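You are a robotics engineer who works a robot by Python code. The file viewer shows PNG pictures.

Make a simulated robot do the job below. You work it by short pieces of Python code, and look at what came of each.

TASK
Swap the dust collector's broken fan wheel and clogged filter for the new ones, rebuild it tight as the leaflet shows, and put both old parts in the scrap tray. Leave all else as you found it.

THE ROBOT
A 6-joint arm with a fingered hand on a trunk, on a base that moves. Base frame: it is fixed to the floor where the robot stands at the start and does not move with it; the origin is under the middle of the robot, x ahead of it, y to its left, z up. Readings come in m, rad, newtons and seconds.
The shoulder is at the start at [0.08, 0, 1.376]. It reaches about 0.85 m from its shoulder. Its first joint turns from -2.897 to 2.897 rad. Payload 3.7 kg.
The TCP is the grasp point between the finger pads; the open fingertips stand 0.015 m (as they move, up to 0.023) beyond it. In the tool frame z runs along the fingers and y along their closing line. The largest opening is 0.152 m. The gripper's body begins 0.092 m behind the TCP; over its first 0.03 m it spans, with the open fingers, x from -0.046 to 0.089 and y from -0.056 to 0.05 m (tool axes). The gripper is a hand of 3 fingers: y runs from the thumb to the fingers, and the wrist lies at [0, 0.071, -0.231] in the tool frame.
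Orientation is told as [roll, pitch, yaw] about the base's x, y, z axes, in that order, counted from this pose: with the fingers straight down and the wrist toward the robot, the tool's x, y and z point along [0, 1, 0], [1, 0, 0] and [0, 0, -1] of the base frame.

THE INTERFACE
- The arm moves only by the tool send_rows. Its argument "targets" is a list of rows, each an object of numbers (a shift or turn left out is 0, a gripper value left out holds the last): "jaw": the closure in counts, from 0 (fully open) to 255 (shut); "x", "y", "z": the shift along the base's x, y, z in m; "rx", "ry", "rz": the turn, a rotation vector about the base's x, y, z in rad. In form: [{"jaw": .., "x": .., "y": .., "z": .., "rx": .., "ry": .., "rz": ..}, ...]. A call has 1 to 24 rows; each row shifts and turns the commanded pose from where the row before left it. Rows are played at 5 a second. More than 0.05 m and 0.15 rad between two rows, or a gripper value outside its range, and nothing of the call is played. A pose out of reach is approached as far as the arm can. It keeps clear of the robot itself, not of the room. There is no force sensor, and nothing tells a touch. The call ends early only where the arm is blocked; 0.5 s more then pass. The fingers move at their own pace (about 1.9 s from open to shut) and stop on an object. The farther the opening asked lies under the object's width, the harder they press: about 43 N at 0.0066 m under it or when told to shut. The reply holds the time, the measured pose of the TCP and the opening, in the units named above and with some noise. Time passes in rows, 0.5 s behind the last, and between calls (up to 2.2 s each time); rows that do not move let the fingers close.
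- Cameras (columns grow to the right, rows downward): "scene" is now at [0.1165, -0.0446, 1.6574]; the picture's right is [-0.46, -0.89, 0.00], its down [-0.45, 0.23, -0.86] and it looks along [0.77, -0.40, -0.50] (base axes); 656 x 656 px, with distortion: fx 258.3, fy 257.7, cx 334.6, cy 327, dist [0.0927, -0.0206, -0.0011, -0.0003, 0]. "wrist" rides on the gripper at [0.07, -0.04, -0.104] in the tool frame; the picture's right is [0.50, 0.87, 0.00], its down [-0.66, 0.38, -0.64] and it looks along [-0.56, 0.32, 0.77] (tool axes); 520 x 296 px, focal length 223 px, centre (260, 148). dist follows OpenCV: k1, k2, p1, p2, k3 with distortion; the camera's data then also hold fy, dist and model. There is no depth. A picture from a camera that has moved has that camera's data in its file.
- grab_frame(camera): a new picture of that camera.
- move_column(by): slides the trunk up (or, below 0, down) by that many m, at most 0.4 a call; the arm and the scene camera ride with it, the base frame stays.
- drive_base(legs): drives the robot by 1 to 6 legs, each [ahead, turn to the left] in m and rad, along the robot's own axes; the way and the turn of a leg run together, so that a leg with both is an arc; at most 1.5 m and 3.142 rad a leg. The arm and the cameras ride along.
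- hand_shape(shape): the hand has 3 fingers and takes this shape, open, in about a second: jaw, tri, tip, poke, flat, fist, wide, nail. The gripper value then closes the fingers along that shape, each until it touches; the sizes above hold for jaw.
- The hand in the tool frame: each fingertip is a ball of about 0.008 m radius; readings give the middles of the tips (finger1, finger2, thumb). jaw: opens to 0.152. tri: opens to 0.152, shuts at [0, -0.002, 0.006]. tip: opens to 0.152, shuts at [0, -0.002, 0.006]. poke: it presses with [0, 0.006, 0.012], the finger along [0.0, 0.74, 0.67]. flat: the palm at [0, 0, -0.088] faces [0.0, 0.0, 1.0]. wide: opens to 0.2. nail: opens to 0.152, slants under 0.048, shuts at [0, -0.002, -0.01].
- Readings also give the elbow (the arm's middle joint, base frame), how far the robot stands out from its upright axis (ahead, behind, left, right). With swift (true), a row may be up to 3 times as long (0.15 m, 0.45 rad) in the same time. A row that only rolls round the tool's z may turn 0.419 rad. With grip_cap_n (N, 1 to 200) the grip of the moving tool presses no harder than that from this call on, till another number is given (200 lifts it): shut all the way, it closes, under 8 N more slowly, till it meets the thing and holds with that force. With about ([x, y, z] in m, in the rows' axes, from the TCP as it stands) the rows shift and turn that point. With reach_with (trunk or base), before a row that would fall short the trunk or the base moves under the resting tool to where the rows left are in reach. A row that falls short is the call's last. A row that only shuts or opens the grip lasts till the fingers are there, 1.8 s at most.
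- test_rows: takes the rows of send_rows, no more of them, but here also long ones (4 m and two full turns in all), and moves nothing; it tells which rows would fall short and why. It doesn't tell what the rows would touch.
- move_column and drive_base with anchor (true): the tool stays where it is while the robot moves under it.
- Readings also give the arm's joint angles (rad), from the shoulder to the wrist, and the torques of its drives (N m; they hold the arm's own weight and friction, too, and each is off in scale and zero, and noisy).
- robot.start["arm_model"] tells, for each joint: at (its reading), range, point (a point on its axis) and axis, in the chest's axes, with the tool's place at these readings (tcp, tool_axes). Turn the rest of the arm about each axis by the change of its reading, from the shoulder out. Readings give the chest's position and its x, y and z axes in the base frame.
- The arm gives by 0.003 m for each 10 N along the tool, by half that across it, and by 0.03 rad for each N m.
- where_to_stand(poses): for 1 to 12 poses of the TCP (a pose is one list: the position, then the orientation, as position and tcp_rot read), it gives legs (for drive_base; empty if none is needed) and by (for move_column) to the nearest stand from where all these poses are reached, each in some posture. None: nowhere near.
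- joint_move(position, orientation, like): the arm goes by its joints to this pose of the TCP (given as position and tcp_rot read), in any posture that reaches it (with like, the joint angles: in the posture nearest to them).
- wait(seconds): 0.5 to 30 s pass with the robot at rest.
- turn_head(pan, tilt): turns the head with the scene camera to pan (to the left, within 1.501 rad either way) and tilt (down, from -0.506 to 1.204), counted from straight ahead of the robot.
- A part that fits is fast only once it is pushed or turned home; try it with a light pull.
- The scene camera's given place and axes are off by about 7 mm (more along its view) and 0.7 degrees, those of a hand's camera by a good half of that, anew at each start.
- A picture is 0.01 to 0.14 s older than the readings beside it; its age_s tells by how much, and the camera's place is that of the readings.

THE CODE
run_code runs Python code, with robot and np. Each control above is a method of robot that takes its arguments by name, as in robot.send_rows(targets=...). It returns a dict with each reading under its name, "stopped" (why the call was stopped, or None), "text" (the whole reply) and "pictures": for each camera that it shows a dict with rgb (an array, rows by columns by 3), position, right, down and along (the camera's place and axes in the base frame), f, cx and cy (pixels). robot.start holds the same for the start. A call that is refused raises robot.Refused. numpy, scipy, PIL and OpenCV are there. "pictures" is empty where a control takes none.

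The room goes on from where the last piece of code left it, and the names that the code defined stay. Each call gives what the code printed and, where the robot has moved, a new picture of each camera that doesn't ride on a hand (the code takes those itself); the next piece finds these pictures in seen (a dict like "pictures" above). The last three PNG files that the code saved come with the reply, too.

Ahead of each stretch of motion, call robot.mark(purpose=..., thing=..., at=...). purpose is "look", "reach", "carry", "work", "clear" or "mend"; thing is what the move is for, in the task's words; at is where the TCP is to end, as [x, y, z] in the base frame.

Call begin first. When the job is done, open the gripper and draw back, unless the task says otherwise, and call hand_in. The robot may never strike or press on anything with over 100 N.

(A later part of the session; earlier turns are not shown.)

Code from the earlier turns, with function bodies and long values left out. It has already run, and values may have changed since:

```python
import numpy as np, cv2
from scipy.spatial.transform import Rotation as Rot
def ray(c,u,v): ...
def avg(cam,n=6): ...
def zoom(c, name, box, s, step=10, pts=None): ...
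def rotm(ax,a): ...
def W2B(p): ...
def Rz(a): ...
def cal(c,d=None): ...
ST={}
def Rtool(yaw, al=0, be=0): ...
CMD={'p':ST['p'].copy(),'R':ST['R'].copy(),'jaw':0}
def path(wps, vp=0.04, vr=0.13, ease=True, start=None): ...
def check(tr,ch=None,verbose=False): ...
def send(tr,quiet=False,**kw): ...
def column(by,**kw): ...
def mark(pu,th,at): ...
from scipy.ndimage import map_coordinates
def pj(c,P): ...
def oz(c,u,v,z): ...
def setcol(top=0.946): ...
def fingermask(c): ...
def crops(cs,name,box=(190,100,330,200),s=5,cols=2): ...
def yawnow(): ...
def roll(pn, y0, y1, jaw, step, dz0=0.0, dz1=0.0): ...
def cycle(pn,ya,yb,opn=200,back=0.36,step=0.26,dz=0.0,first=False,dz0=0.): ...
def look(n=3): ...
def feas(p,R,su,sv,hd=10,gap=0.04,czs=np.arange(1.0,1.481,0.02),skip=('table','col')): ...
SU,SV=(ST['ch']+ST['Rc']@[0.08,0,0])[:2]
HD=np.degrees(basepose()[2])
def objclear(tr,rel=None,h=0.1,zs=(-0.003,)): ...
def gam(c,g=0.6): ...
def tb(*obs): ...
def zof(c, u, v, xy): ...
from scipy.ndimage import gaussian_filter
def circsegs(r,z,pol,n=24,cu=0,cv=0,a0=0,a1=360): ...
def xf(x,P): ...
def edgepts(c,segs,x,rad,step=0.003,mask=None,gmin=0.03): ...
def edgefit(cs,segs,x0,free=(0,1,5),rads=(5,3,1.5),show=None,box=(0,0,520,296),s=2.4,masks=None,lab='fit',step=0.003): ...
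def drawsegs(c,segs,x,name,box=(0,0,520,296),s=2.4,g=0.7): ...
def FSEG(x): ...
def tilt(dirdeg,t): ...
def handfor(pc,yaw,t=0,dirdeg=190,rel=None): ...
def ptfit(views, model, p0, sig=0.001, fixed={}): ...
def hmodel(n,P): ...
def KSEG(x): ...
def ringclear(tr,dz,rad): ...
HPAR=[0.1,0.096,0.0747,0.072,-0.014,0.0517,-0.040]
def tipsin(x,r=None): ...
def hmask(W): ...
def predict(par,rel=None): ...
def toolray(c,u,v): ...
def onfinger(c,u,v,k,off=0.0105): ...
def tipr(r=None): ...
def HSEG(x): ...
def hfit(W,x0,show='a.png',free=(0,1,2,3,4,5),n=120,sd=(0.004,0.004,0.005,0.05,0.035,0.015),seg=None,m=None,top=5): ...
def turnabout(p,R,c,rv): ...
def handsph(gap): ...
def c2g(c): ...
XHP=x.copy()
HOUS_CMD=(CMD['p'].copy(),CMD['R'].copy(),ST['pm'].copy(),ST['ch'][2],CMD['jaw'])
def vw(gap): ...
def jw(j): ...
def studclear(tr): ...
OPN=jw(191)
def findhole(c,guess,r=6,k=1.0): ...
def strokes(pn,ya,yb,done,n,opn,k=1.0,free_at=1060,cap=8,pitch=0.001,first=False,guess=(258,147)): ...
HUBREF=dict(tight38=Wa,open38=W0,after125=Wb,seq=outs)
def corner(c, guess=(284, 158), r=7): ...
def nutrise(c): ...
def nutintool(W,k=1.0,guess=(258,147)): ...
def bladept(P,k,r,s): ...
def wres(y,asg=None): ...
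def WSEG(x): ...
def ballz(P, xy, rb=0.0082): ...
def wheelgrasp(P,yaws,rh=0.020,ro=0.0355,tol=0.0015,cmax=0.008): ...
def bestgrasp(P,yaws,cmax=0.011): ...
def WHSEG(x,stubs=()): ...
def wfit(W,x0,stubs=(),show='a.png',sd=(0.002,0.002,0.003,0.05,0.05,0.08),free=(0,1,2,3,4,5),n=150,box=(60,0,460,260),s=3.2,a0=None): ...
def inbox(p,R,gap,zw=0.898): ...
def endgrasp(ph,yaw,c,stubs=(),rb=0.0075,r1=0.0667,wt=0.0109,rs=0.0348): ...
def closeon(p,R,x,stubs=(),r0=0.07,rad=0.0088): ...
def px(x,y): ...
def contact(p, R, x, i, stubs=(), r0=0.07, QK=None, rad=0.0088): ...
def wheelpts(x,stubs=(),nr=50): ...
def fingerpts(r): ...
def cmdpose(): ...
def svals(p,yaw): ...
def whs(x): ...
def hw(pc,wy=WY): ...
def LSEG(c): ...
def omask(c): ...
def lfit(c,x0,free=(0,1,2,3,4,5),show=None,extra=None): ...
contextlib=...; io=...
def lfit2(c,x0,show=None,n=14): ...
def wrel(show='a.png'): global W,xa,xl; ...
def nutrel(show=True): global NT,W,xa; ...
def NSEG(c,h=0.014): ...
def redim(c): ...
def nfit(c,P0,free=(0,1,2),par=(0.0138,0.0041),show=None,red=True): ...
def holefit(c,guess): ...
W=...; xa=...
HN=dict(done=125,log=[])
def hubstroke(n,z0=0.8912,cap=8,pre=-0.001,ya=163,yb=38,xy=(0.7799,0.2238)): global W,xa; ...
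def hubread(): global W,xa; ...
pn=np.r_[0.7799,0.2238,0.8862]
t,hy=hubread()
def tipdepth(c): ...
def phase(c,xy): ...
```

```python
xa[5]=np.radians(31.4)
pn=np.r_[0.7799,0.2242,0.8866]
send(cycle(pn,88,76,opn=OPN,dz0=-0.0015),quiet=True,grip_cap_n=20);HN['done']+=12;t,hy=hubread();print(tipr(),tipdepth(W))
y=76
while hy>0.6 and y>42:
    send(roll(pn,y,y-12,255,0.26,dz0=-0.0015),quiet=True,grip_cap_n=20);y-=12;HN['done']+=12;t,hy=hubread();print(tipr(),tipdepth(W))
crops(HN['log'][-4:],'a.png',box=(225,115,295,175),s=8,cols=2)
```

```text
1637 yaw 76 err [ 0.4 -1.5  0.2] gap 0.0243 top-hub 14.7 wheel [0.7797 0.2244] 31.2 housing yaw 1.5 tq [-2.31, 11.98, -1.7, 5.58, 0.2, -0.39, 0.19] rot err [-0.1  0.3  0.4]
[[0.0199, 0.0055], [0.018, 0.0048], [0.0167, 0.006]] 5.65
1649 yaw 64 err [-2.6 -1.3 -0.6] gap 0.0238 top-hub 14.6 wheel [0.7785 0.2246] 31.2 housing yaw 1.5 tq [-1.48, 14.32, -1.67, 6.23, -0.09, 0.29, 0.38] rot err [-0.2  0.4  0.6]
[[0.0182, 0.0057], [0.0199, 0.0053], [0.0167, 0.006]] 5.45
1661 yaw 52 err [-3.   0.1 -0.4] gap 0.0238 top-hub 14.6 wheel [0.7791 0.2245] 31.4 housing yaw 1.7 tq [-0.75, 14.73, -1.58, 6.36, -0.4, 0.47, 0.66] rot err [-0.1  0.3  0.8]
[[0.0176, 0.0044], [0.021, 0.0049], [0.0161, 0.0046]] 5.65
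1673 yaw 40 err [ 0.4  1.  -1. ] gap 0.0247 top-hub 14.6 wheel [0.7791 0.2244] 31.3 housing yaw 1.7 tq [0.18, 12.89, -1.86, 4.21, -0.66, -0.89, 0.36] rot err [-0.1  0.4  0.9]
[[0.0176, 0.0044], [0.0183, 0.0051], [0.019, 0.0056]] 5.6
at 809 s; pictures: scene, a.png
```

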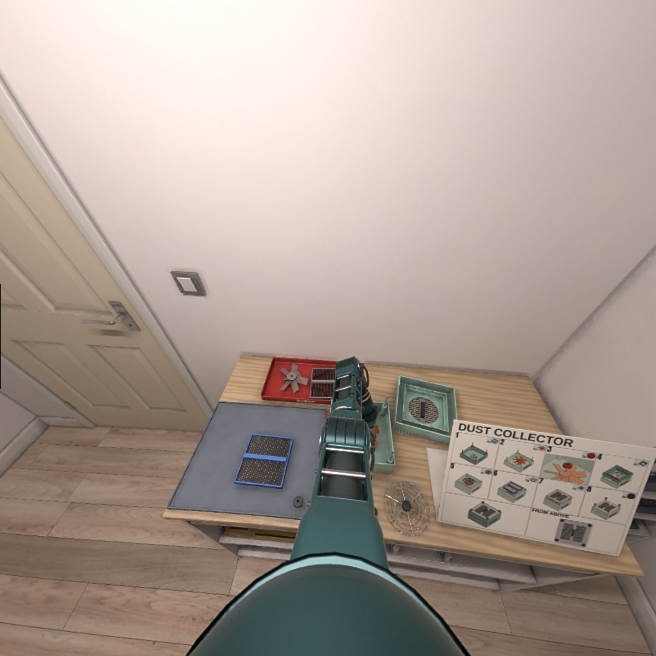

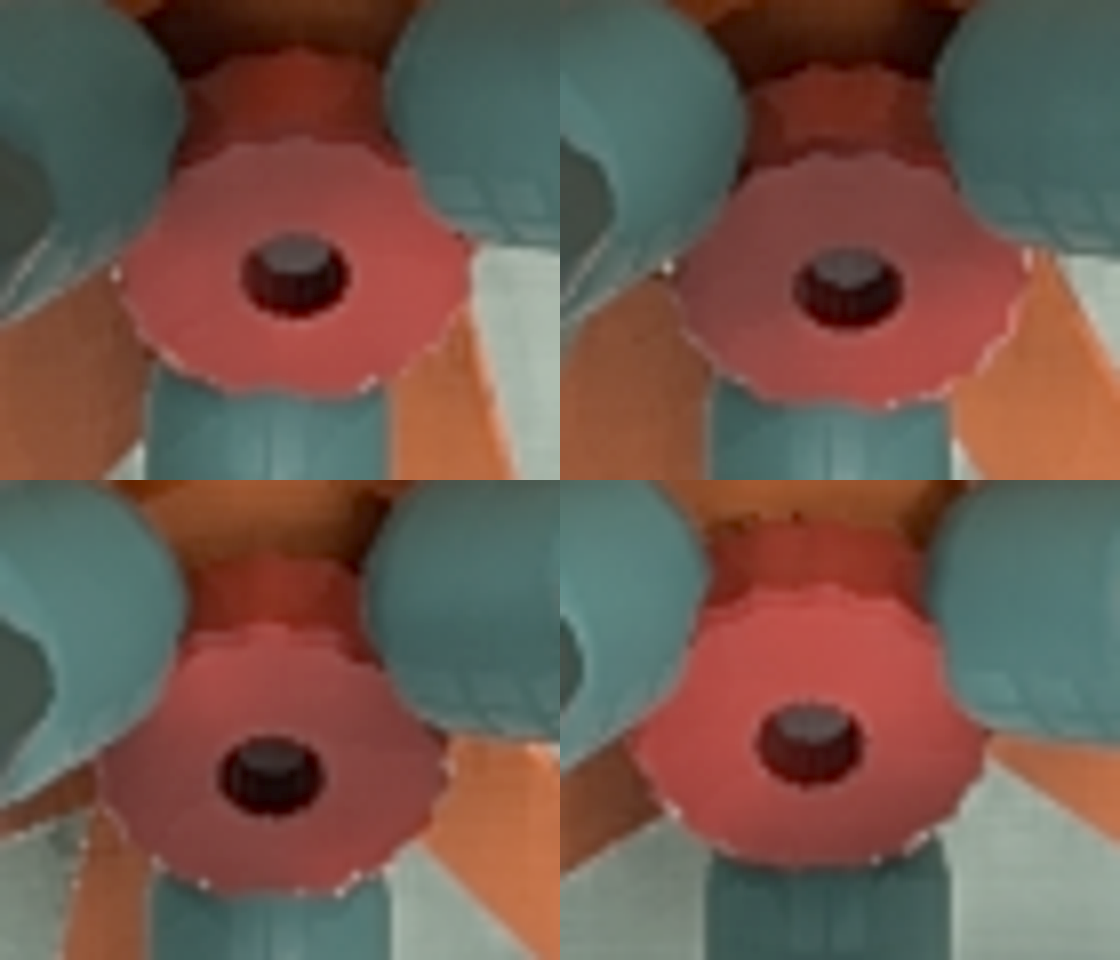

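```python
def knurl(c,ztop,rn=0.0138,guess=(259,149),k=1.33,Ns=range(8,30),chan=None,hf=None):
    h=(hf or holefit)(c,guess);P=oz(c,h[0],h[1],ztop);a=np.radians(np.arange(0,360,1.5));rs=np.arange(rn-0.0022,rn+0.0022,0.0001)
    X=P+np.stack([np.outer(np.cos(a),rs),np.outer(np.sin(a),rs),np.zeros((len(a),len(rs)))],-1);uv=pj(c,X.reshape(-1,3))
    im=c['rgb'].astype(np.float32);g=im[...,0]-im[...,1] if chan is None else im.mean(2)
    I=map_coordinates(g,[uv[:,1],uv[:,0]],order=1).reshape(len(a),len(rs));G=np.abs(np.gradient(gaussian_filter(I,(0,2)),axis=1))**2
    rr=(G*rs).sum(1)/G.sum(1);ca=np.arctan2(*(W2B(c['position'])-P)[1::-1]);w=(np.cos(a-ca)<0.3)*1.0
    rr=(rr-gaussian_filter(rr,8,mode='wrap'))*w
    return {N:(rr*np.exp(-1j*N*a)).sum()/w.sum()*2e3 for N in Ns}
KN=[knurl(c,0.891) for c in HN['log'][-9:]]
print({N:round(float(np.mean([abs(k[N]) for k in KN])),3) for N in KN[0]})
Nb=max(KN[0],key=lambda N:np.mean([abs(k[N]) for k in KN]))
print(Nb,[(round(-np.degrees(np.angle(k[Nb]))/Nb,1),round(abs(k[Nb]),2)) for k in KN])
```

```text
{8: 0.108, 9: 0.127, 10: 0.1, 11: 0.117, 12: 0.117, 13: 0.113, 14: 0.089, 15: 0.109, 16: 0.1, 17: 0.121, 18: 0.121, 19: 0.07, 20: 0.057, 21: 0.045, 22: 0.045, 23: 0.053, 24: 0.056, 25: 0.044, 26: 0.046, 27: 0.035, 28: 0.031, 29: 0.041}
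9 [(np.float64(-1.2), np.float64(0.13)), (np.float64(-1.1), np.float64(0.14)), (np.float64(-1.1), np.float64(0.14)), (np.float64(-17.2), np.float64(0.21)), (np.float64(-18.2), np.float64(0.1)), (np.float64(1.0), np.float64(0.12)), (np.float64(-13.5), np.float64(0.12)), (np.float64(9.0), np.float64(0.11)), (np.float64(9.4), np.float64(0.08))]
at 809 s; pictures: none, as the robot has not moved
```

```python
print(HOUS_CMD); print(XHP,HPAR)
XH=np.array(XHP,float)
def hgrip(x,dz=-0.009):
    Ro=Rot.from_rotvec([0,0,x[5]]).as_matrix();return x[:3]+Ro@[0,0.051,dz],Rtool(np.degrees(x[5])+150)
ph,Rh=hgrip(XH);print(ph)
print(feas(ph,Rh,SU,SV,HD,gap=0.18,skip=('table','col','hous')),feas([0.779,0.2755,1.005],Rtool(151.5),SU,SV,HD,gap=0.2),feas([0.779,0.2755,0.933],Rtool(151.5),SU,SV,HD,gap=0.2))
p0=CMD['p'].copy()
tr=[(p0,CMD['R'].copy(),OPN)]+path([(p0+[0,0,0.03],Rtool(62),OPN),(p0+[0.003,-0.003,0.075],Rtool(90),OPN),([0.82,0.16,1.015],Rtool(118),150),([0.88,0.08,1.035],Rtool(135),60),(np.r_[ph[:2],1.035],Rh,27)],vp=0.04,vr=0.14,start=(p0,CMD['R'],OPN))
bad=check(tr,verbose=True);print(min(inbox(p,R_,c2g(j)) for p,R_,j in tr))
```

```text
(array([0.91091969, 0.04246846, 0.8644334 ]), array([[-0.64168488, -0.76696839,  0.        ],
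       [-0.76696839,  0.64168488,  0.        ],
       [ 0.        ,  0.        , -1.        ]]), array([0.90953699, 0.04229442, 0.86209924]), np.float64(1.3334), 28)
[ 0.90239317 -0.00855789  0.87760918  0.00664214  0.00133852 -0.17930449
  0.1         0.096       0.0747      0.072      -0.014       0.0517
 -0.04      ] [0.1, 0.096, 0.0747, 0.072, -0.014, 0.0517, -0.04]
[0.91148878 0.04162448 0.86860918]
1.14-1.32 1.30-1.48 1.22-1.48
0 [0.78  0.224 0.891] [ 0.05  0.71  0.64 -0.45 -1.88 -0.73] 0.5952 {'armleaf': 0.23, 'handleaf': 0.172, 'wall': 0.221, 'table': 0.042, 'col': -0.009, 'armcol': 0.167, 'tN': 0.081, 'tF': 0.247, 'tR': 0.081, 'tL': 0.329, 'hous': 0.097}
1 [0.78  0.224 0.896] [ 0.05  0.68  0.72 -0.49 -1.9  -0.81] 0.5899 {'armleaf': 0.232, 'handleaf': 0.169, 'wall': 0.224, 'table': 0.047, 'col': -0.009, 'armcol': 0.172, 'tN': 0.082, 'tF': 0.247, 'tR': 0.081, 'tL': 0.332, 'hous': 0.095}
2 [0.78  0.224 0.906] [ 0.03  0.63  0.86 -0.56 -1.92 -0.97] 0.5784 {'armleaf': 0.238, 'handleaf': 0.164, 'wall': 0.231, 'table': 0.057, 'col': -0.006, 'armcol': 0.182, 'tN': 0.084, 'tF': 0.248, 'tR': 0.083, 'tL': 0.339, 'hous': 0.093}
3 [0.78  0.224 0.917] [ 0.02  0.59  0.98 -0.62 -1.92 -1.12] 0.566 {'armleaf': 0.243, 'handleaf': 0.16, 'wall': 0.239, 'table': 0.068, 'col': 0.005, 'armcol': 0.193, 'tN': 0.088, 'tF': 0.25, 'tR': 0.088, 'tL': 0.348, 'hous': 0.093}
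4 [0.78  0.224 0.929] [ 0.01  0.55  1.1  -0.66 -1.9  -1.28] 0.5528 {'armleaf': 0.247, 'handleaf': 0.157, 'wall': 0.247, 'table': 0.079, 'col': 0.016, 'armcol': 0.194, 'tN': 0.095, 'tF': 0.254, 'tR': 0.095, 'tL': 0.356, 'hous': 0.095}
5 [0.781 0.224 0.941] [ 0.01  0.52  1.2  -0.7  -1.87 -1.43] 0.5393 {'armleaf': 0.251, 'handleaf': 0.155, 'wall': 0.252, 'table': 0.092, 'col': 0.029, 'armcol': 0.197, 'tN': 0.104, 'tF': 0.259, 'tR': 0.103, 'tL': 0.363, 'hous': 0.099}
6 [0.782 0.223 0.954] [ 0.    0.49  1.29 -0.72 -1.84 -1.58] 0.5257 {'armleaf': 0.253, 'handleaf': 0.154, 'wall': 0.254, 'table': 0.104, 'col': 0.041, 'armcol': 0.2, 'tN': 0.114, 'tF': 0.264, 'tR': 0.113, 'tL': 0.362, 'hous': 0.105}
7 [0.783 0.221 0.967] [ 0.    0.47  1.38 -0.72 -1.8  -1.72] 0.5122 {'armleaf': 0.255, 'handleaf': 0.151, 'wall': 0.256, 'table': 0.117, 'col': 0.054, 'armcol': 0.203, 'tN': 0.123, 'tF': 0.27, 'tR': 0.123, 'tL': 0.363, 'hous': 0.113}
8 [0.788 0.213 0.981] [ 0.03  0.46  1.45 -0.71 -1.75 -1.88] 0.5013 {'armleaf': 0.251, 'handleaf': 0.133, 'wall': 0.254, 'table': 0.131, 'col': 0.068, 'armcol': 0.207, 'tN': 0.132, 'tF': 0.274, 'tR': 0.132, 'tL': 0.369, 'hous': 0.118}
9 [0.798 0.195 0.995] [ 0.07  0.47  1.48 -0.67 -1.68 -2.04] 0.4953 {'armleaf': 0.24, 'handleaf': 0.109, 'wall': 0.247, 'table': 0.145, 'col': 0.082, 'armcol': 0.211, 'tN': 0.141, 'tF': 0.274, 'tR': 0.141, 'tL': 0.382, 'hous': 0.116}
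10 [0.812 0.173 1.009] [ 0.13  0.5   1.49 -0.6  -1.6  -2.2 ] 0.4946 {'armleaf': 0.224, 'handleaf': 0.087, 'wall': 0.236, 'table': 0.158, 'col': 0.095, 'armcol': 0.214, 'tN': 0.15, 'tF': 0.273, 'tR': 0.15, 'tL': 0.399, 'hous': 0.117}
11 [0.827 0.15  1.019] [ 0.18  0.54  1.45 -0.53 -1.52 -2.35] 0.4998 {'armleaf': 0.207, 'handleaf': 0.076, 'wall': 0.221, 'table': 0.167, 'col': 0.104, 'armcol': 0.218, 'tN': 0.159, 'tF': 0.268, 'tR': 0.159, 'tL': 0.415, 'hous': 0.123}
12 [0.85  0.119 1.029] [ 0.25  0.61  1.36 -0.44 -1.42 -2.48] 0.516 {'armleaf': 0.188, 'handleaf': 0.084, 'wall': 0.197, 'table': 0.177, 'col': 0.114, 'armcol': 0.226, 'tN': 0.171, 'tF': 0.26, 'tR': 0.171, 'tL': 0.433, 'hous': 0.132}
13 [0.875 0.087 1.035] [ 0.32  0.71  1.2  -0.35 -1.3  -2.61] 0.5398 {'armleaf': 0.169, 'handleaf': 0.077, 'wall': 0.159, 'table': 0.185, 'col': 0.123, 'armcol': 0.24, 'tN': 0.185, 'tF': 0.254, 'tR': 0.184, 'tL': 0.451, 'hous': 0.14}
14 [0.899 0.056 1.035] [ 0.37  0.82  0.97 -0.29 -1.15 -2.7 ] 0.5675 {'armleaf': 0.158, 'handleaf': 0.069, 'wall': 0.124, 'table': 0.191, 'col': 0.133, 'armcol': 0.263, 'tN': 0.201, 'tF': 0.252, 'tR': 0.199, 'tL': 0.47, 'hous': 0.146}
15 [0.911 0.042 1.035] [ 0.39  0.9   0.81 -0.26 -1.06 -2.73] 0.5825 {'armleaf': 0.157, 'handleaf': 0.074, 'wall': 0.106, 'table': 0.194, 'col': 0.139, 'armcol': 0.281, 'tN': 0.21, 'tF': 0.252, 'tR': 0.206, 'tL': 0.48, 'hous': 0.149}
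rows 16 bad [] d 0.495..0.595 maxdq 0.23 {'armleaf': (0.157, 15), 'handleaf': (0.069, 14), 'wall': (0.106, 15), 'table': (0.042, 0), 'col': (-0.009, 0), 'armcol': (0.167, 0), 'tN': (0.081, 0), 'tF': (0.247, 0), 'tR': (0.081, 0), 'tL': (0.329, 0), 'hous': (0.093, 2)}
0.03966791167046048
at 809 s; pictures: none, as the robot has not moved
```

```python
mark('clear','hub nut',tr[6][0]);send(tr[:1],quiet=True,grip_cap_n=8)
mark('reach','upper housing',ph);send(tr[1:],grip_cap_n=8)
column(-0.135)
W=look();print(tipr());XH=hfit(W,XH,free=(0,1,2,5));print(np.round(tipsin(XH),4))
```

```text
t 813.6 p [0.909  0.0403 1.0353] err mm [-2.5 -1.3  0.3] fk-cam [-0.2  0.7 -1.5] deg [ 0.1 -0.1  0.2] gap 0.1265 tq [-1.38, 16.52, -1.54, 7.06, -0.46, 0.58, 0.04]
t 815.9 p [0.9105 0.0402 0.9011] err mm [-1.  -1.5 -0.2] fk-cam [-0.8 -0.1  0.8] deg [-0.  -0.3  0.1] gap 0.178 tq [-1.34, 17.08, -1.78, 6.46, -0.41, 0.71, 0.03]
[[0.0965, -0.002], [0.0982, -0.0019], [0.0982, -0.0023]]
fit [ 0.9026 -0.0093  0.8778] deg [  0.38   0.08 -10.17] [ 0.1     0.096   0.0747  0.072  -0.014   0.0517 -0.04  ] n 440 med 0.24
[[-0.0849  0.0025  0.0247]
 [-0.0005  0.1484  0.0243]
 [ 0.0841  0.0013  0.0262]]
at 816 s; pictures: scene, a.png
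```

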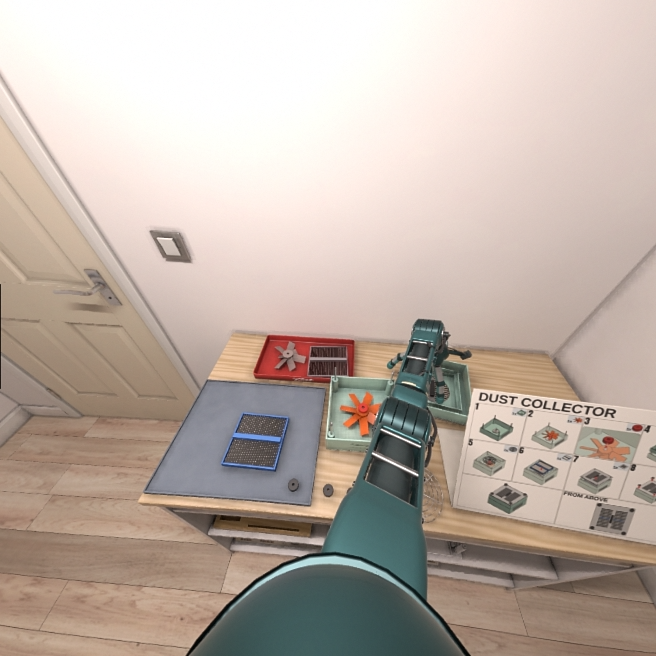

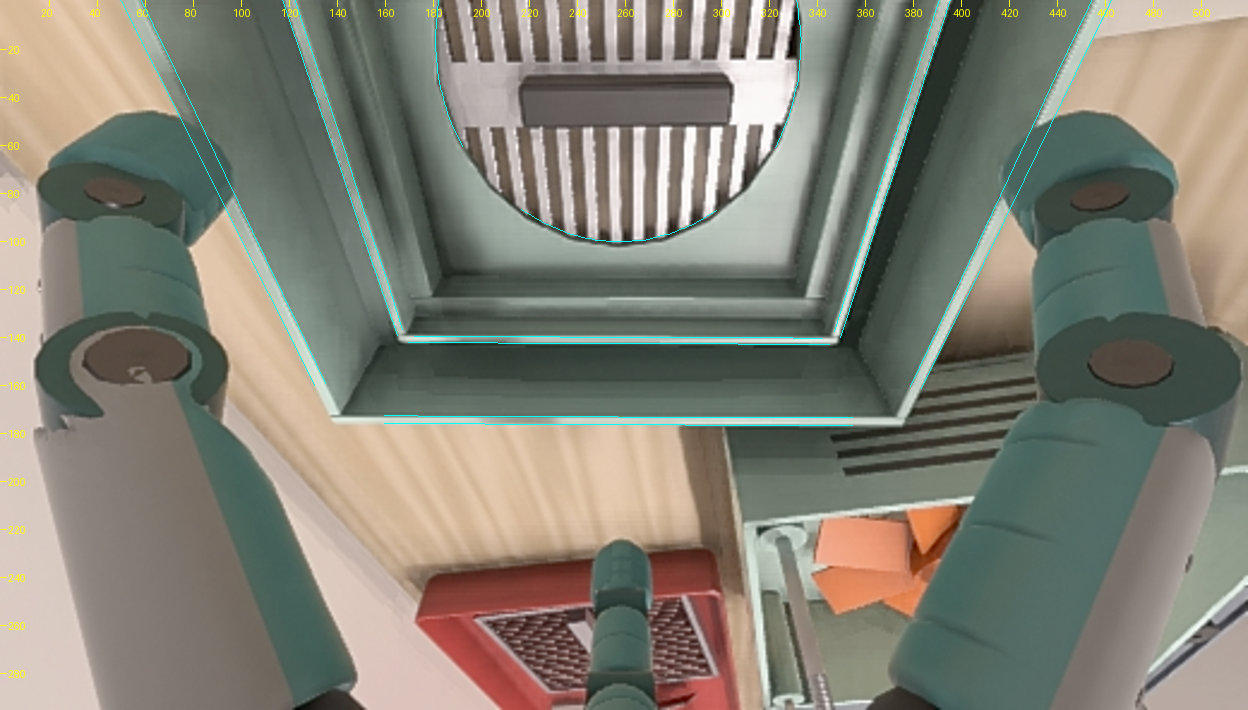

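```python
Ro=Rot.from_rotvec([0,0,XH[5]]).as_matrix();pc=CMD['p']+Ro@[0.0004,-0.0012,0];pc[2]=0.8618;Rh=CMD['R'].copy()
tr=path([(pc+[0,0,0.018],Rh,27),(pc,Rh,27)],vp=[0.016,0.01])
if not check(tr):
    send(tr,grip_cap_n=8);W=look();XH=hfit(W,XH,free=(0,1,2,5),show=None);T=tipsin(XH);print(np.round(T,4))
    if abs(T[0,2]+0.015)<0.004 and abs(T[0,0]+T[2,0])<0.005:
        send([(pc,Rh,0),(pc,Rh,0)],grip_cap_n=200);W=look();print(tipr());XH=hfit(W,XH);print(np.round(tipsin(XH),4))
```

```text
rows 5 bad [] d 0.585..0.597 maxdq 0.06 {'armleaf': (0.08, 1), 'handleaf': (0.047, 4), 'wall': (0.106, 0), 'table': (0.021, 4), 'col': (0.034, 4), 'armcol': (0.141, 4), 'tN': (0.119, 3), 'tF': (0.182, 4), 'tR': (0.112, 4), 'tL': (0.447, 3), 'hous': (-0.009, 2)}
t 817.4 p [0.9113 0.0394 0.861 ] err mm [-0.4 -1.  -0.8] fk-cam [ 0.1  0.5 -0.4] deg [-0.  -0.1  0.1] gap 0.178 tq [-1.13, 16.57, -1.78, 6.12, -0.36, 0.7, 0.04]
fit [ 0.9024 -0.0085  0.8781] deg [  0.38   0.08 -10.3 ] [ 0.1     0.096   0.0747  0.072  -0.014   0.0517 -0.04  ] n 374 med 0.24
[[-0.0836  0.0008 -0.0155]
 [ 0.0006  0.1467 -0.0161]
 [ 0.0854 -0.0002 -0.0144]]
t 823.1 p [0.9083 0.0385 0.8625] err mm [-3.3 -1.9  0.7] fk-cam [-0.  -0.1 -0.1] deg [-0.2  1.1  0.1] gap 0.185 tq [-1.79, 15.53, -1.79, 6.59, 0.41, 1.31, 0.49]
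[[0.0954, 0.004], [0.1097, -0.009], [0.1044, -0.0084]]
fit [ 0.9028 -0.0097  0.8798] deg [  0.22  -0.97 -11.23] [ 0.1     0.096   0.0747  0.072  -0.014   0.0517 -0.04  ] n 397 med 0.24
[[-0.0858 -0.0013 -0.0181]
 [-0.0063  0.1581 -0.0097]
 [ 0.0875 -0.0019 -0.0117]]
at 823 s; pictures: scene, a.png
```

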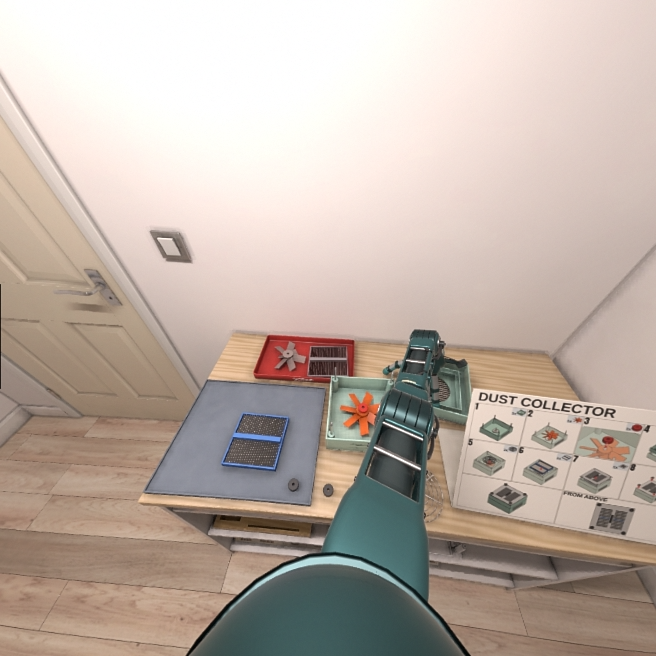

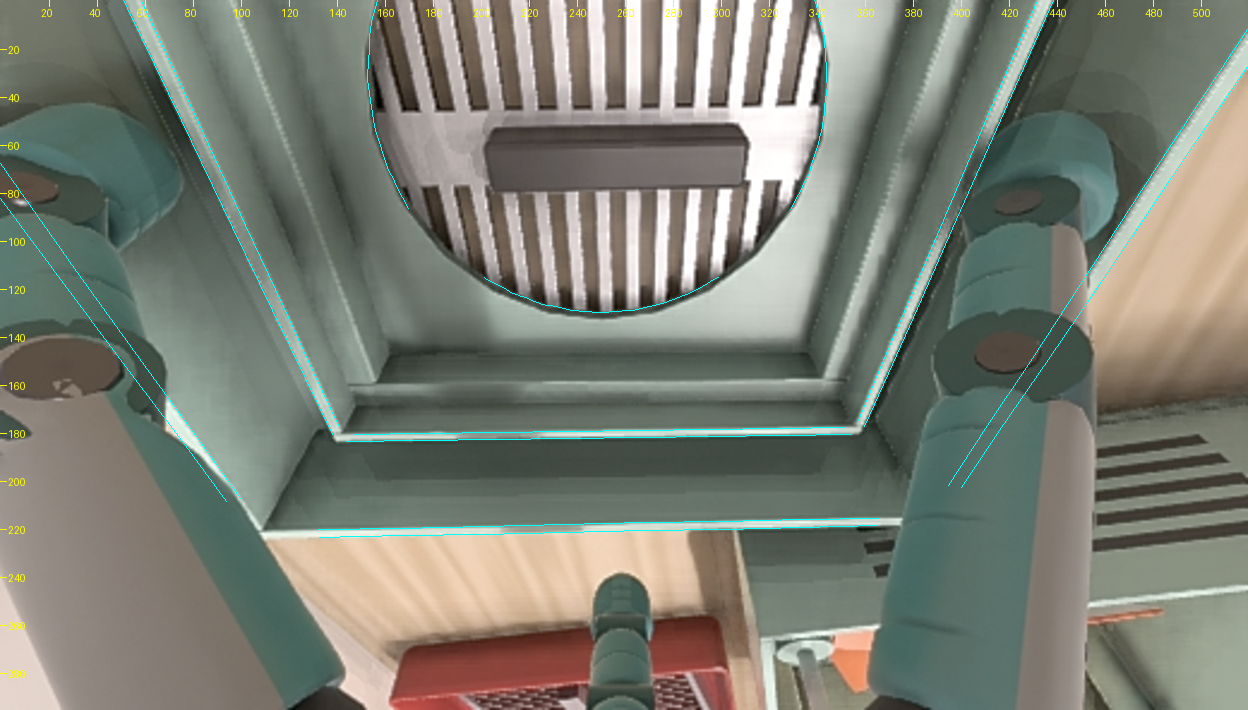

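```python
mark('carry','upper housing',[0.776,0.2755,0.927])
p0=CMD['p'].copy()
send([(p0+[0,0,z],Rh,0) for z in (0.004,0.011,0.02,0.028,0.032)],grip_cap_n=200)
W=look();print(tipr());x0=XH.copy();x0[2]+=0.029;XH=hfit(W,x0);print(np.round(tipsin(XH),4))
REL=(ST['R'].T@(XH[:3]-ST['pm']),ST['R'].T@Rot.from_rotvec(XH[3:6]).as_matrix());print(REL[0])
```

```text
t 824.6 p [0.9103 0.0397 0.8917] err mm [-1.4 -0.7 -2.1] fk-cam [-1.1  1.8 -1. ] deg [ 0.4 -0.1 -0. ] gap 0.1879 tq [-1.42, 19.06, -1.59, 7.91, -0.61, 0.97, 0.02]
[[0.0915, 0.0049], [0.1097, -0.009], [0.1072, -0.0097]]
fit [ 0.907  -0.0085  0.9082] deg [ -0.97  -3.22 -12.56] [ 0.1     0.096   0.0747  0.072  -0.014   0.0517 -0.04  ] n 388 med 0.24
[[-0.0859 -0.0007 -0.0169]
 [-0.0123  0.1574 -0.0044]
 [ 0.0871 -0.002  -0.0122]]
[ 0.03872637 -0.02863797 -0.01687439]
at 825 s; pictures: scene, a.png
```

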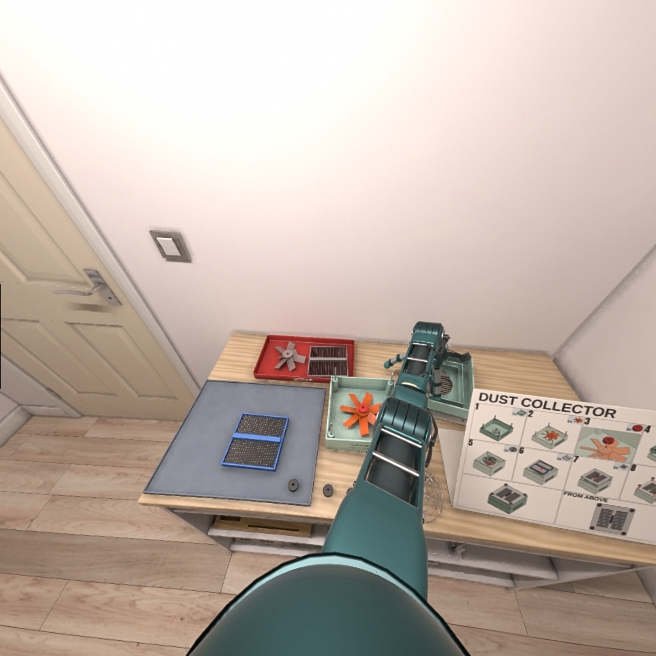

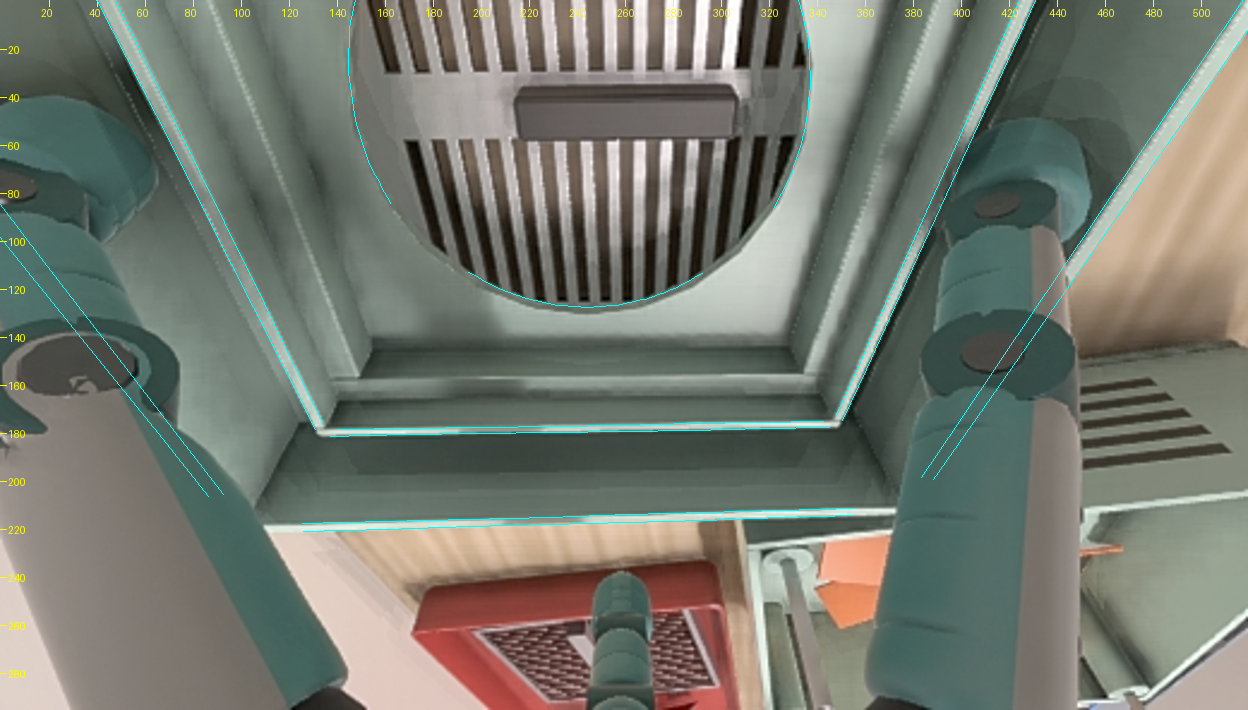

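```python
def hh(pc,yaw,t=0):
    p,R_=handfor(pc,yaw,t,190);return (p,R_,0)
ch2=ST['ch']+[0,0,0.1]
st=(CMD['p']+[0,0,0.1],CMD['R'],0)
tr=path([hh([0.895,0.05,1.022],-8,1.5),hh([0.83,0.175,1.024],-1),hh([0.7793,0.2245,1.018],1.55)],vp=[0.03,0.035,0.028],start=st)
bad=check(tr,ch=ch2);setcol(0.955);objclear(tr,zs=(0,-0.045));setcol(0.898)
if not bad:
    column(0.1);send(tr,grip_cap_n=200)
    W=look();print(tipr());XH=hfit(W,predict(HPAR));print(np.round(tipsin(XH),4))
```

```text
rows 10 bad [] d 0.422..0.577 maxdq 0.15 {'armleaf': (0.134, 0), 'handleaf': (0.058, 0), 'wall': (0.099, 0), 'table': (0.162, 0), 'col': (0.099, 9), 'armcol': (0.186, 6), 'tN': (0.143, 9), 'tF': (0.224, 0), 'tR': (0.143, 9), 'tL': (0.282, 9), 'hous': (0.117, 0)}
obj {'leaf': (0.023, 3), 'col': (0.009, 0), 'wall': (0.074, 0), 'tN': (0.114, 9), 'tF': (0.166, 4), 'tR': (0.114, 9), 'tL': (0.289, 9), 'hous': (0.084, 0)}
t 828.4 p [0.9102 0.0396 0.9917] err mm [-1.5 -0.8 -2.7] fk-cam [-2.1  0.8  1.5] deg [ 0.4 -0.1  0. ] gap 0.188 tq [-1.21, 19.2, -1.44, 8.39, -0.53, 0.8, -0.1]
t 831.0 p [0.7673 0.2707 0.9991] err mm [-2.4 -1.4 -3.3] fk-cam [-0.3 -0.3  0.4] deg [ 0.2  0.1 -0. ] gap 0.1871 tq [-0.97, 11.91, -1.42, 7.02, -0.48, 0.68, -0.11]
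[[0.0915, 0.0049], [0.1097, -0.009], [0.1076, -0.0101]]
fit [0.7772 0.2241 1.0141] deg [-3.11 -0.11  1.06] [ 0.1     0.096   0.0747  0.072  -0.014   0.0517 -0.04  ] n 366 med 0.24
[[-0.0863 -0.0014 -0.0164]
 [-0.0138  0.1562  0.005 ]
 [ 0.087  -0.0021 -0.0118]]
at 831 s; pictures: scene, a.png
```

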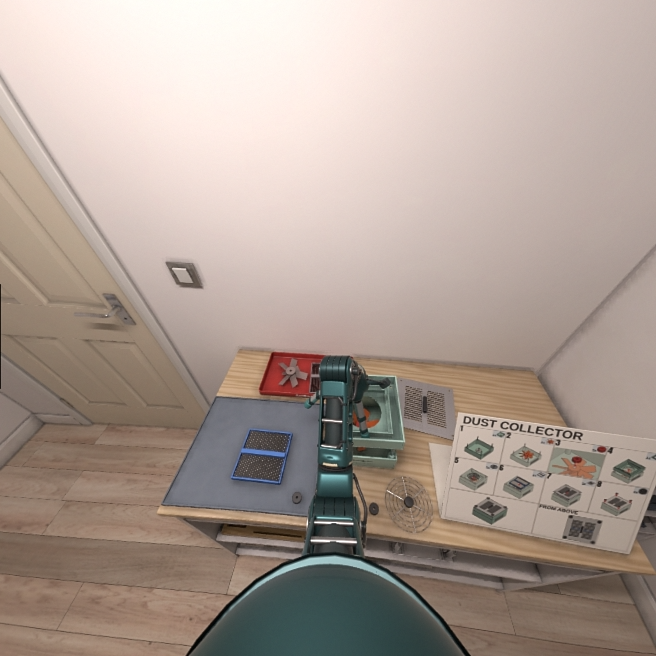

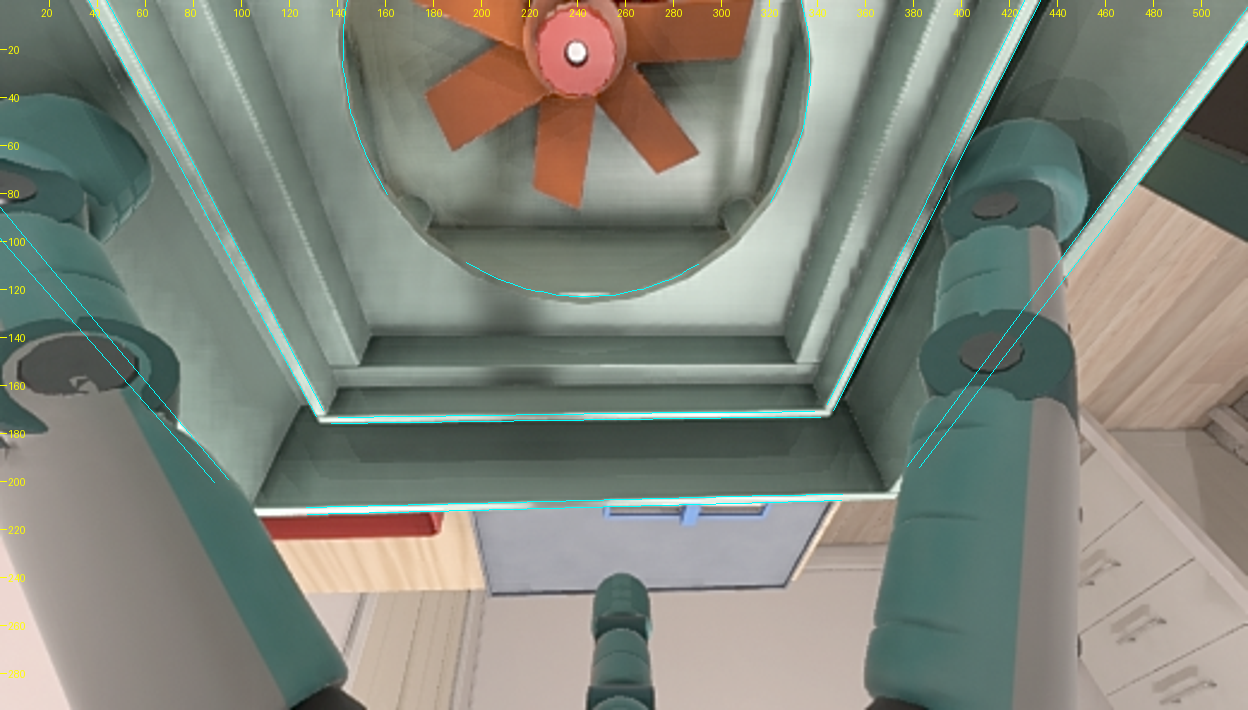

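```python
def hubxy(c,guess):
    g=c['rgb'].astype(np.float32);m=(g[...,0]-g[...,1]>45)&(g[...,1]-g[...,2]<14);yy,xx=np.mgrid[:g.shape[0],:g.shape[1]];m&=np.hypot(xx-guess[0],yy-guess[1])<22
    w=(g[...,1]>200)&(np.hypot(xx-guess[0],yy-guess[1])<6)
    return oz(c,xx[w].mean(),yy[w].mean(),0.887) if w.sum()>3 else None
print('shaft',hubxy(W,(239.5,21.3)))
xa=wfit(W,np.r_[0.7793,0.2245,0.8768,0,0,np.radians(31.3),0.0188,0.0112],n=30,free=(0,1,5),sd=(0.001,0.001,0,0,0,0.02),show=None)
REL=(ST['R'].T@(XH[:3]-ST['pm']),ST['R'].T@Rot.from_rotvec(XH[3:6]).as_matrix())
def hcorr(XH,tgt,yaw=1.55,rx=0.):
    # commanded hand pose that takes the measured housing pose to the target
    D=rotm([1,0,0],np.radians(rx))@Rz(np.radians(yaw))@Rot.from_rotvec(XH[3:6]).as_matrix().T
    pm2=np.array(tgt)+D@(ST['pm']-XH[:3]);return CMD['p']+(pm2-ST['pm']),D@CMD['R']
pc,Rc_=hcorr(XH,[0.7793,0.2245,1.007],rx=0.5)
tr=path([(pc,Rc_,0)],vp=0.006,vr=0.04)
if not check(tr):
    send(tr,grip_cap_n=200);W=look();XH=hfit(W,predict(HPAR));print(np.round(tipsin(XH),4))
    xa=wfit(W,xa,n=30,free=(0,1,5),sd=(0.001,0.001,0,0,0,0.02),show=None)
    print('floor centre',xf(XH,[0,0,-0.045]))
```

```text
shaft [0.77971255 0.22451365 0.887     ]
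wheel [0.7804 0.2242 0.8768] deg [ 0.    0.   31.24] [0.0188 0.0112] n 143 med 0.25
  axis [0. 0. 1.] yaw 31.2
rows 3 bad [] d 0.423..0.425 maxdq 0.04 {'armleaf': (0.262, 2), 'handleaf': (0.162, 2), 'wall': (0.222, 2), 'table': (0.154, 2), 'col': (0.091, 2), 'armcol': (0.191, 2), 'tN': (0.135, 2), 'tF': (0.243, 2), 'tR': (0.135, 2), 'tL': (0.282, 0), 'hous': (0.164, 2)}
t 834.1 p [0.7698 0.2725 0.9959] err mm [-1.6 -0.8 -2.4] fk-cam [-0.6  0.5  0.6] deg [ 0.2 -0.  -0. ] gap 0.1848 tq [-1.14, 11.72, -1.66, 7.1, -0.41, 0.77, -0.07]
fit [0.7793 0.2252 1.008 ] deg [-0.56  0.02  1.7 ] [ 0.1     0.096   0.0747  0.072  -0.014   0.0517 -0.04  ] n 388 med 0.24
[[-0.0861 -0.0023 -0.0167]
 [-0.0127  0.1559  0.0079]
 [ 0.088  -0.0024 -0.012 ]]
wheel [0.7797 0.2238 0.8768] deg [ 0.    0.   31.03] [0.0188 0.0112] n 130 med 0.27
  axis [0. 0. 1.] yaw 31.0
floor centre [[0.77927615 0.22478849 0.96299989]]
at 834 s; pictures: scene, a.png
```

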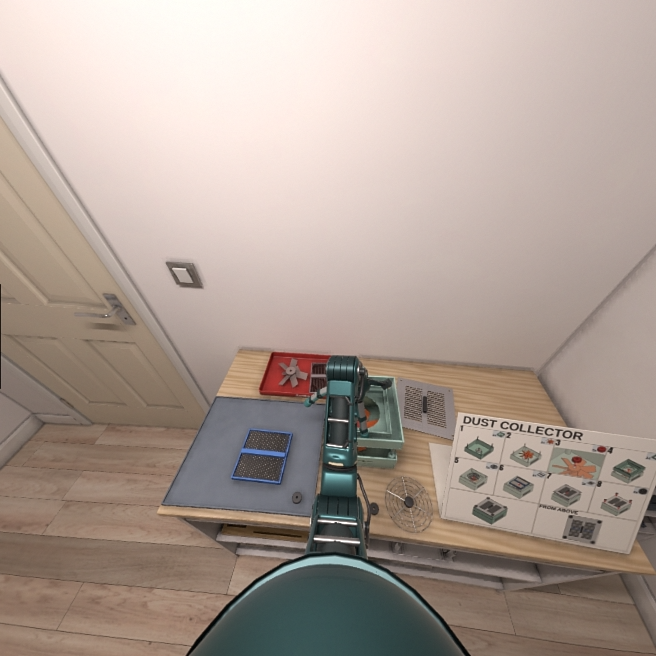

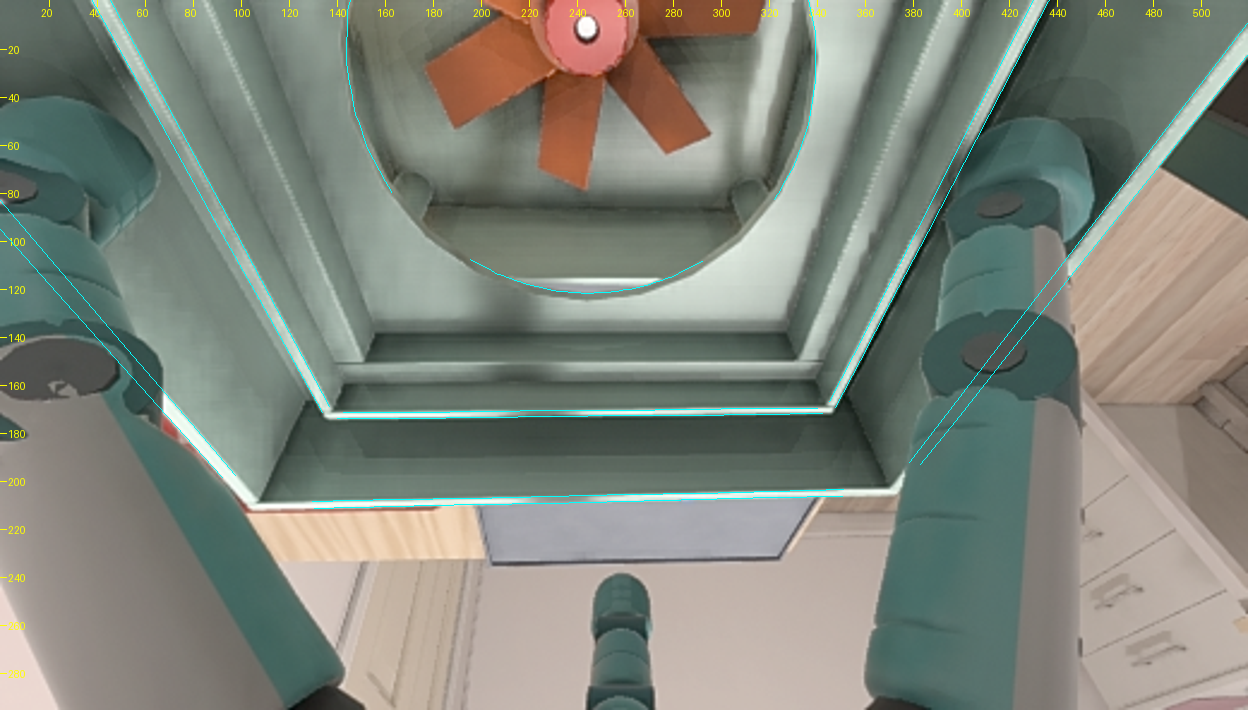

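```python
REL=(ST['R'].T@(XH[:3]-ST['pm']),ST['R'].T@Rot.from_rotvec(XH[3:6]).as_matrix())
pc,Rc_=hcorr(XH,[0.7796,0.2242,1.008],yaw=1.6,rx=0.2)
send([(pc-[0,0,z],Rc_,0) for z in (0.002,0.006,0.010,0.015,0.020,0.024)],grip_cap_n=200)
W=look();XH=hfit(W,predict(HPAR));print(np.round(tipsin(XH),4))
S=avg('scene',3);zoom(gam(S,0.8),'b.png',(300,360,430,480),8,10)
```

```text
t 837.9 p [0.771  0.2708 0.9841] err mm [-0.8 -1.7  9.2] fk-cam [-1.3  0.7 -1. ] deg [-1.6 -1.5  0.1] gap 0.1841 tq [-0.79, 2.68, -1.69, 0.49, 0.49, -0.26, 0.22]
fit [0.781  0.2231 1.0001] deg [0.41 0.11 1.86] [ 0.1     0.096   0.0747  0.072  -0.014   0.0517 -0.04  ] n 370 med 0.24
[[-0.0863 -0.0005 -0.022 ]
 [-0.0133  0.1568 -0.0011]
 [ 0.0877 -0.0025 -0.0119]]
at 840 s; pictures: scene, a.png, b.png
```

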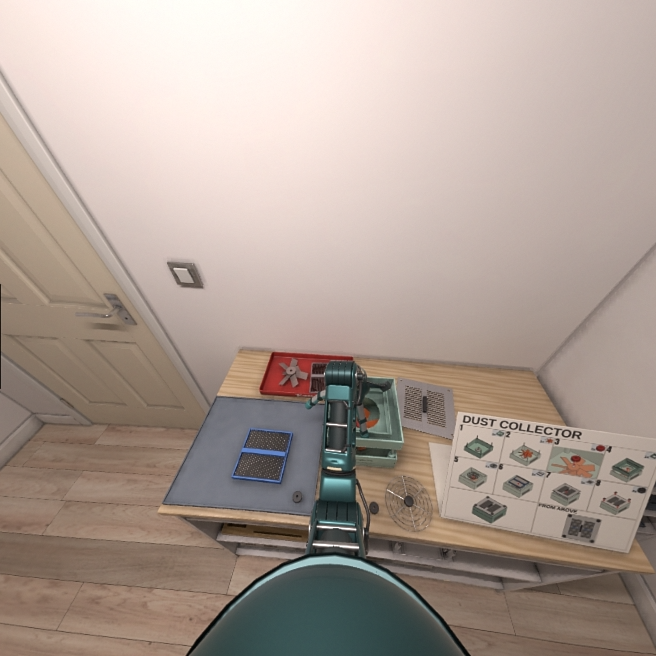

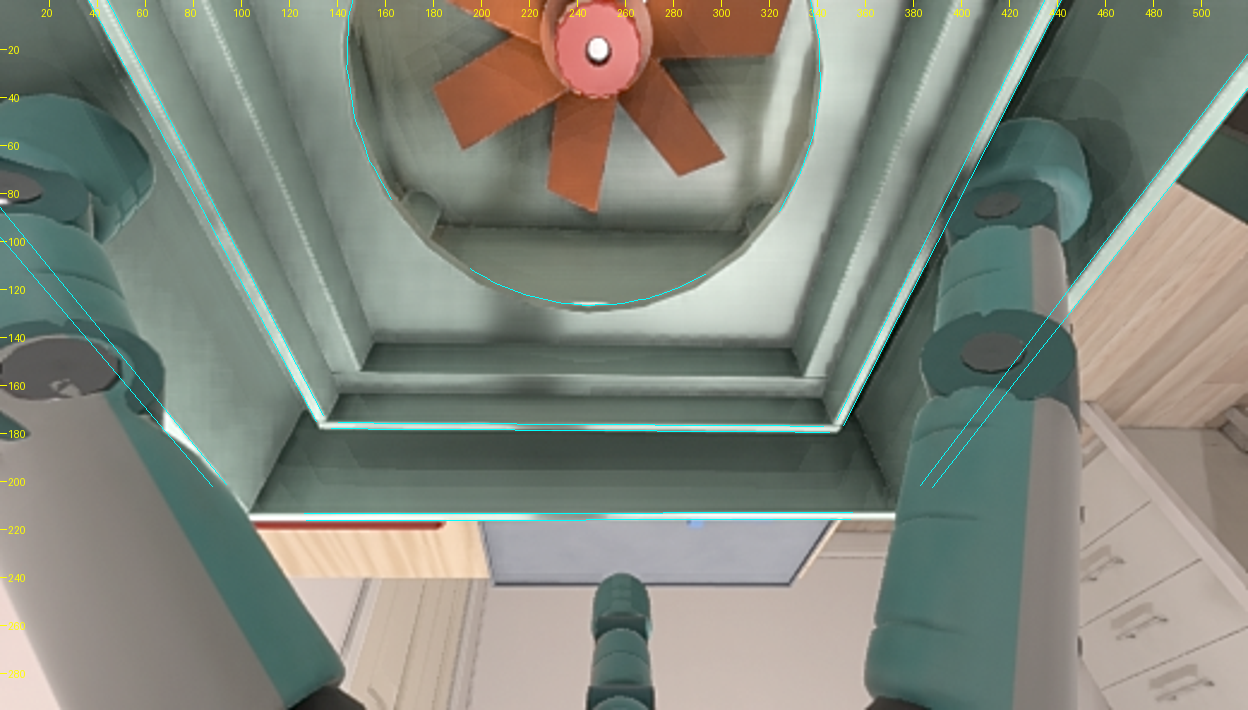

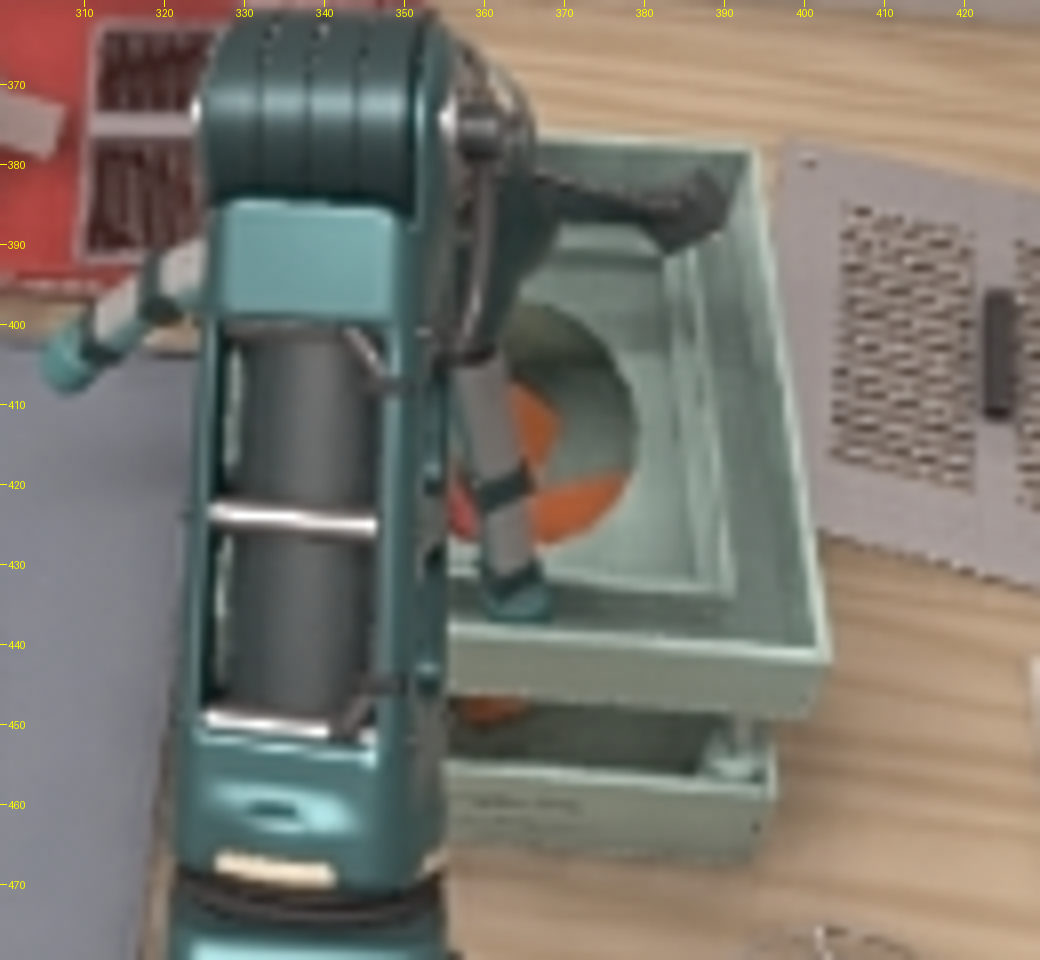

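```python
def hrel(c,XH,guess):
    Ro=Rot.from_rotvec(XH[3:6]).as_matrix();g=c['rgb'].astype(np.float32);yy,xx=np.mgrid[:g.shape[0],:g.shape[1]]
    w=np.clip(g[...,1]-150,0,None)*(np.hypot(xx-guess[0],yy-guess[1])<5.5);u,v=(xx*w).sum()/w.sum(),(yy*w).sum()/w.sum()
    cc=cal(c);o=(W2B(cc['position'])-XH[:3])@Ro;d=W2B(ray(cc,u,v))@Ro;zz=0.887-XH[2];P=o+d*(zz-o[2])/d[2]
    print('shaft px %.2f %.2f'%(u,v),'in housing frame mm',np.round(P*1e3,2),'world',np.round(oz(c,u,v,0.887),4));return P
P=hrel(W,XH,(248.5,20.5))
xb=wfit(W,xa,n=30,free=(0,1,5),sd=(0.001,0.001,0,0,0,0.02),show='a.png',box=(150,0,350,140),s=6)
print('wheel in housing frame',np.round((xb[:3]-XH[:3])@Rot.from_rotvec(XH[3:6]).as_matrix()*1e3,2))
zoom(gam(S,0.8),'b.png',(390,365,480,450),12,10)
```

```text
shaft px 248.94 19.70 in housing frame mm [-1.6600e+00  8.0000e-02 -1.1312e+02] world [0.7792 0.2239 0.887 ]
wheel [0.7798 0.2236 0.8768] deg [ 0.    0.   31.09] [0.0188 0.0112] n 135 med 0.25
  axis [0. 0. 1.] yaw 31.1
wheel in housing frame [  -1.04   -0.34 -123.32]
at 840 s; pictures: a.png, b.png
```

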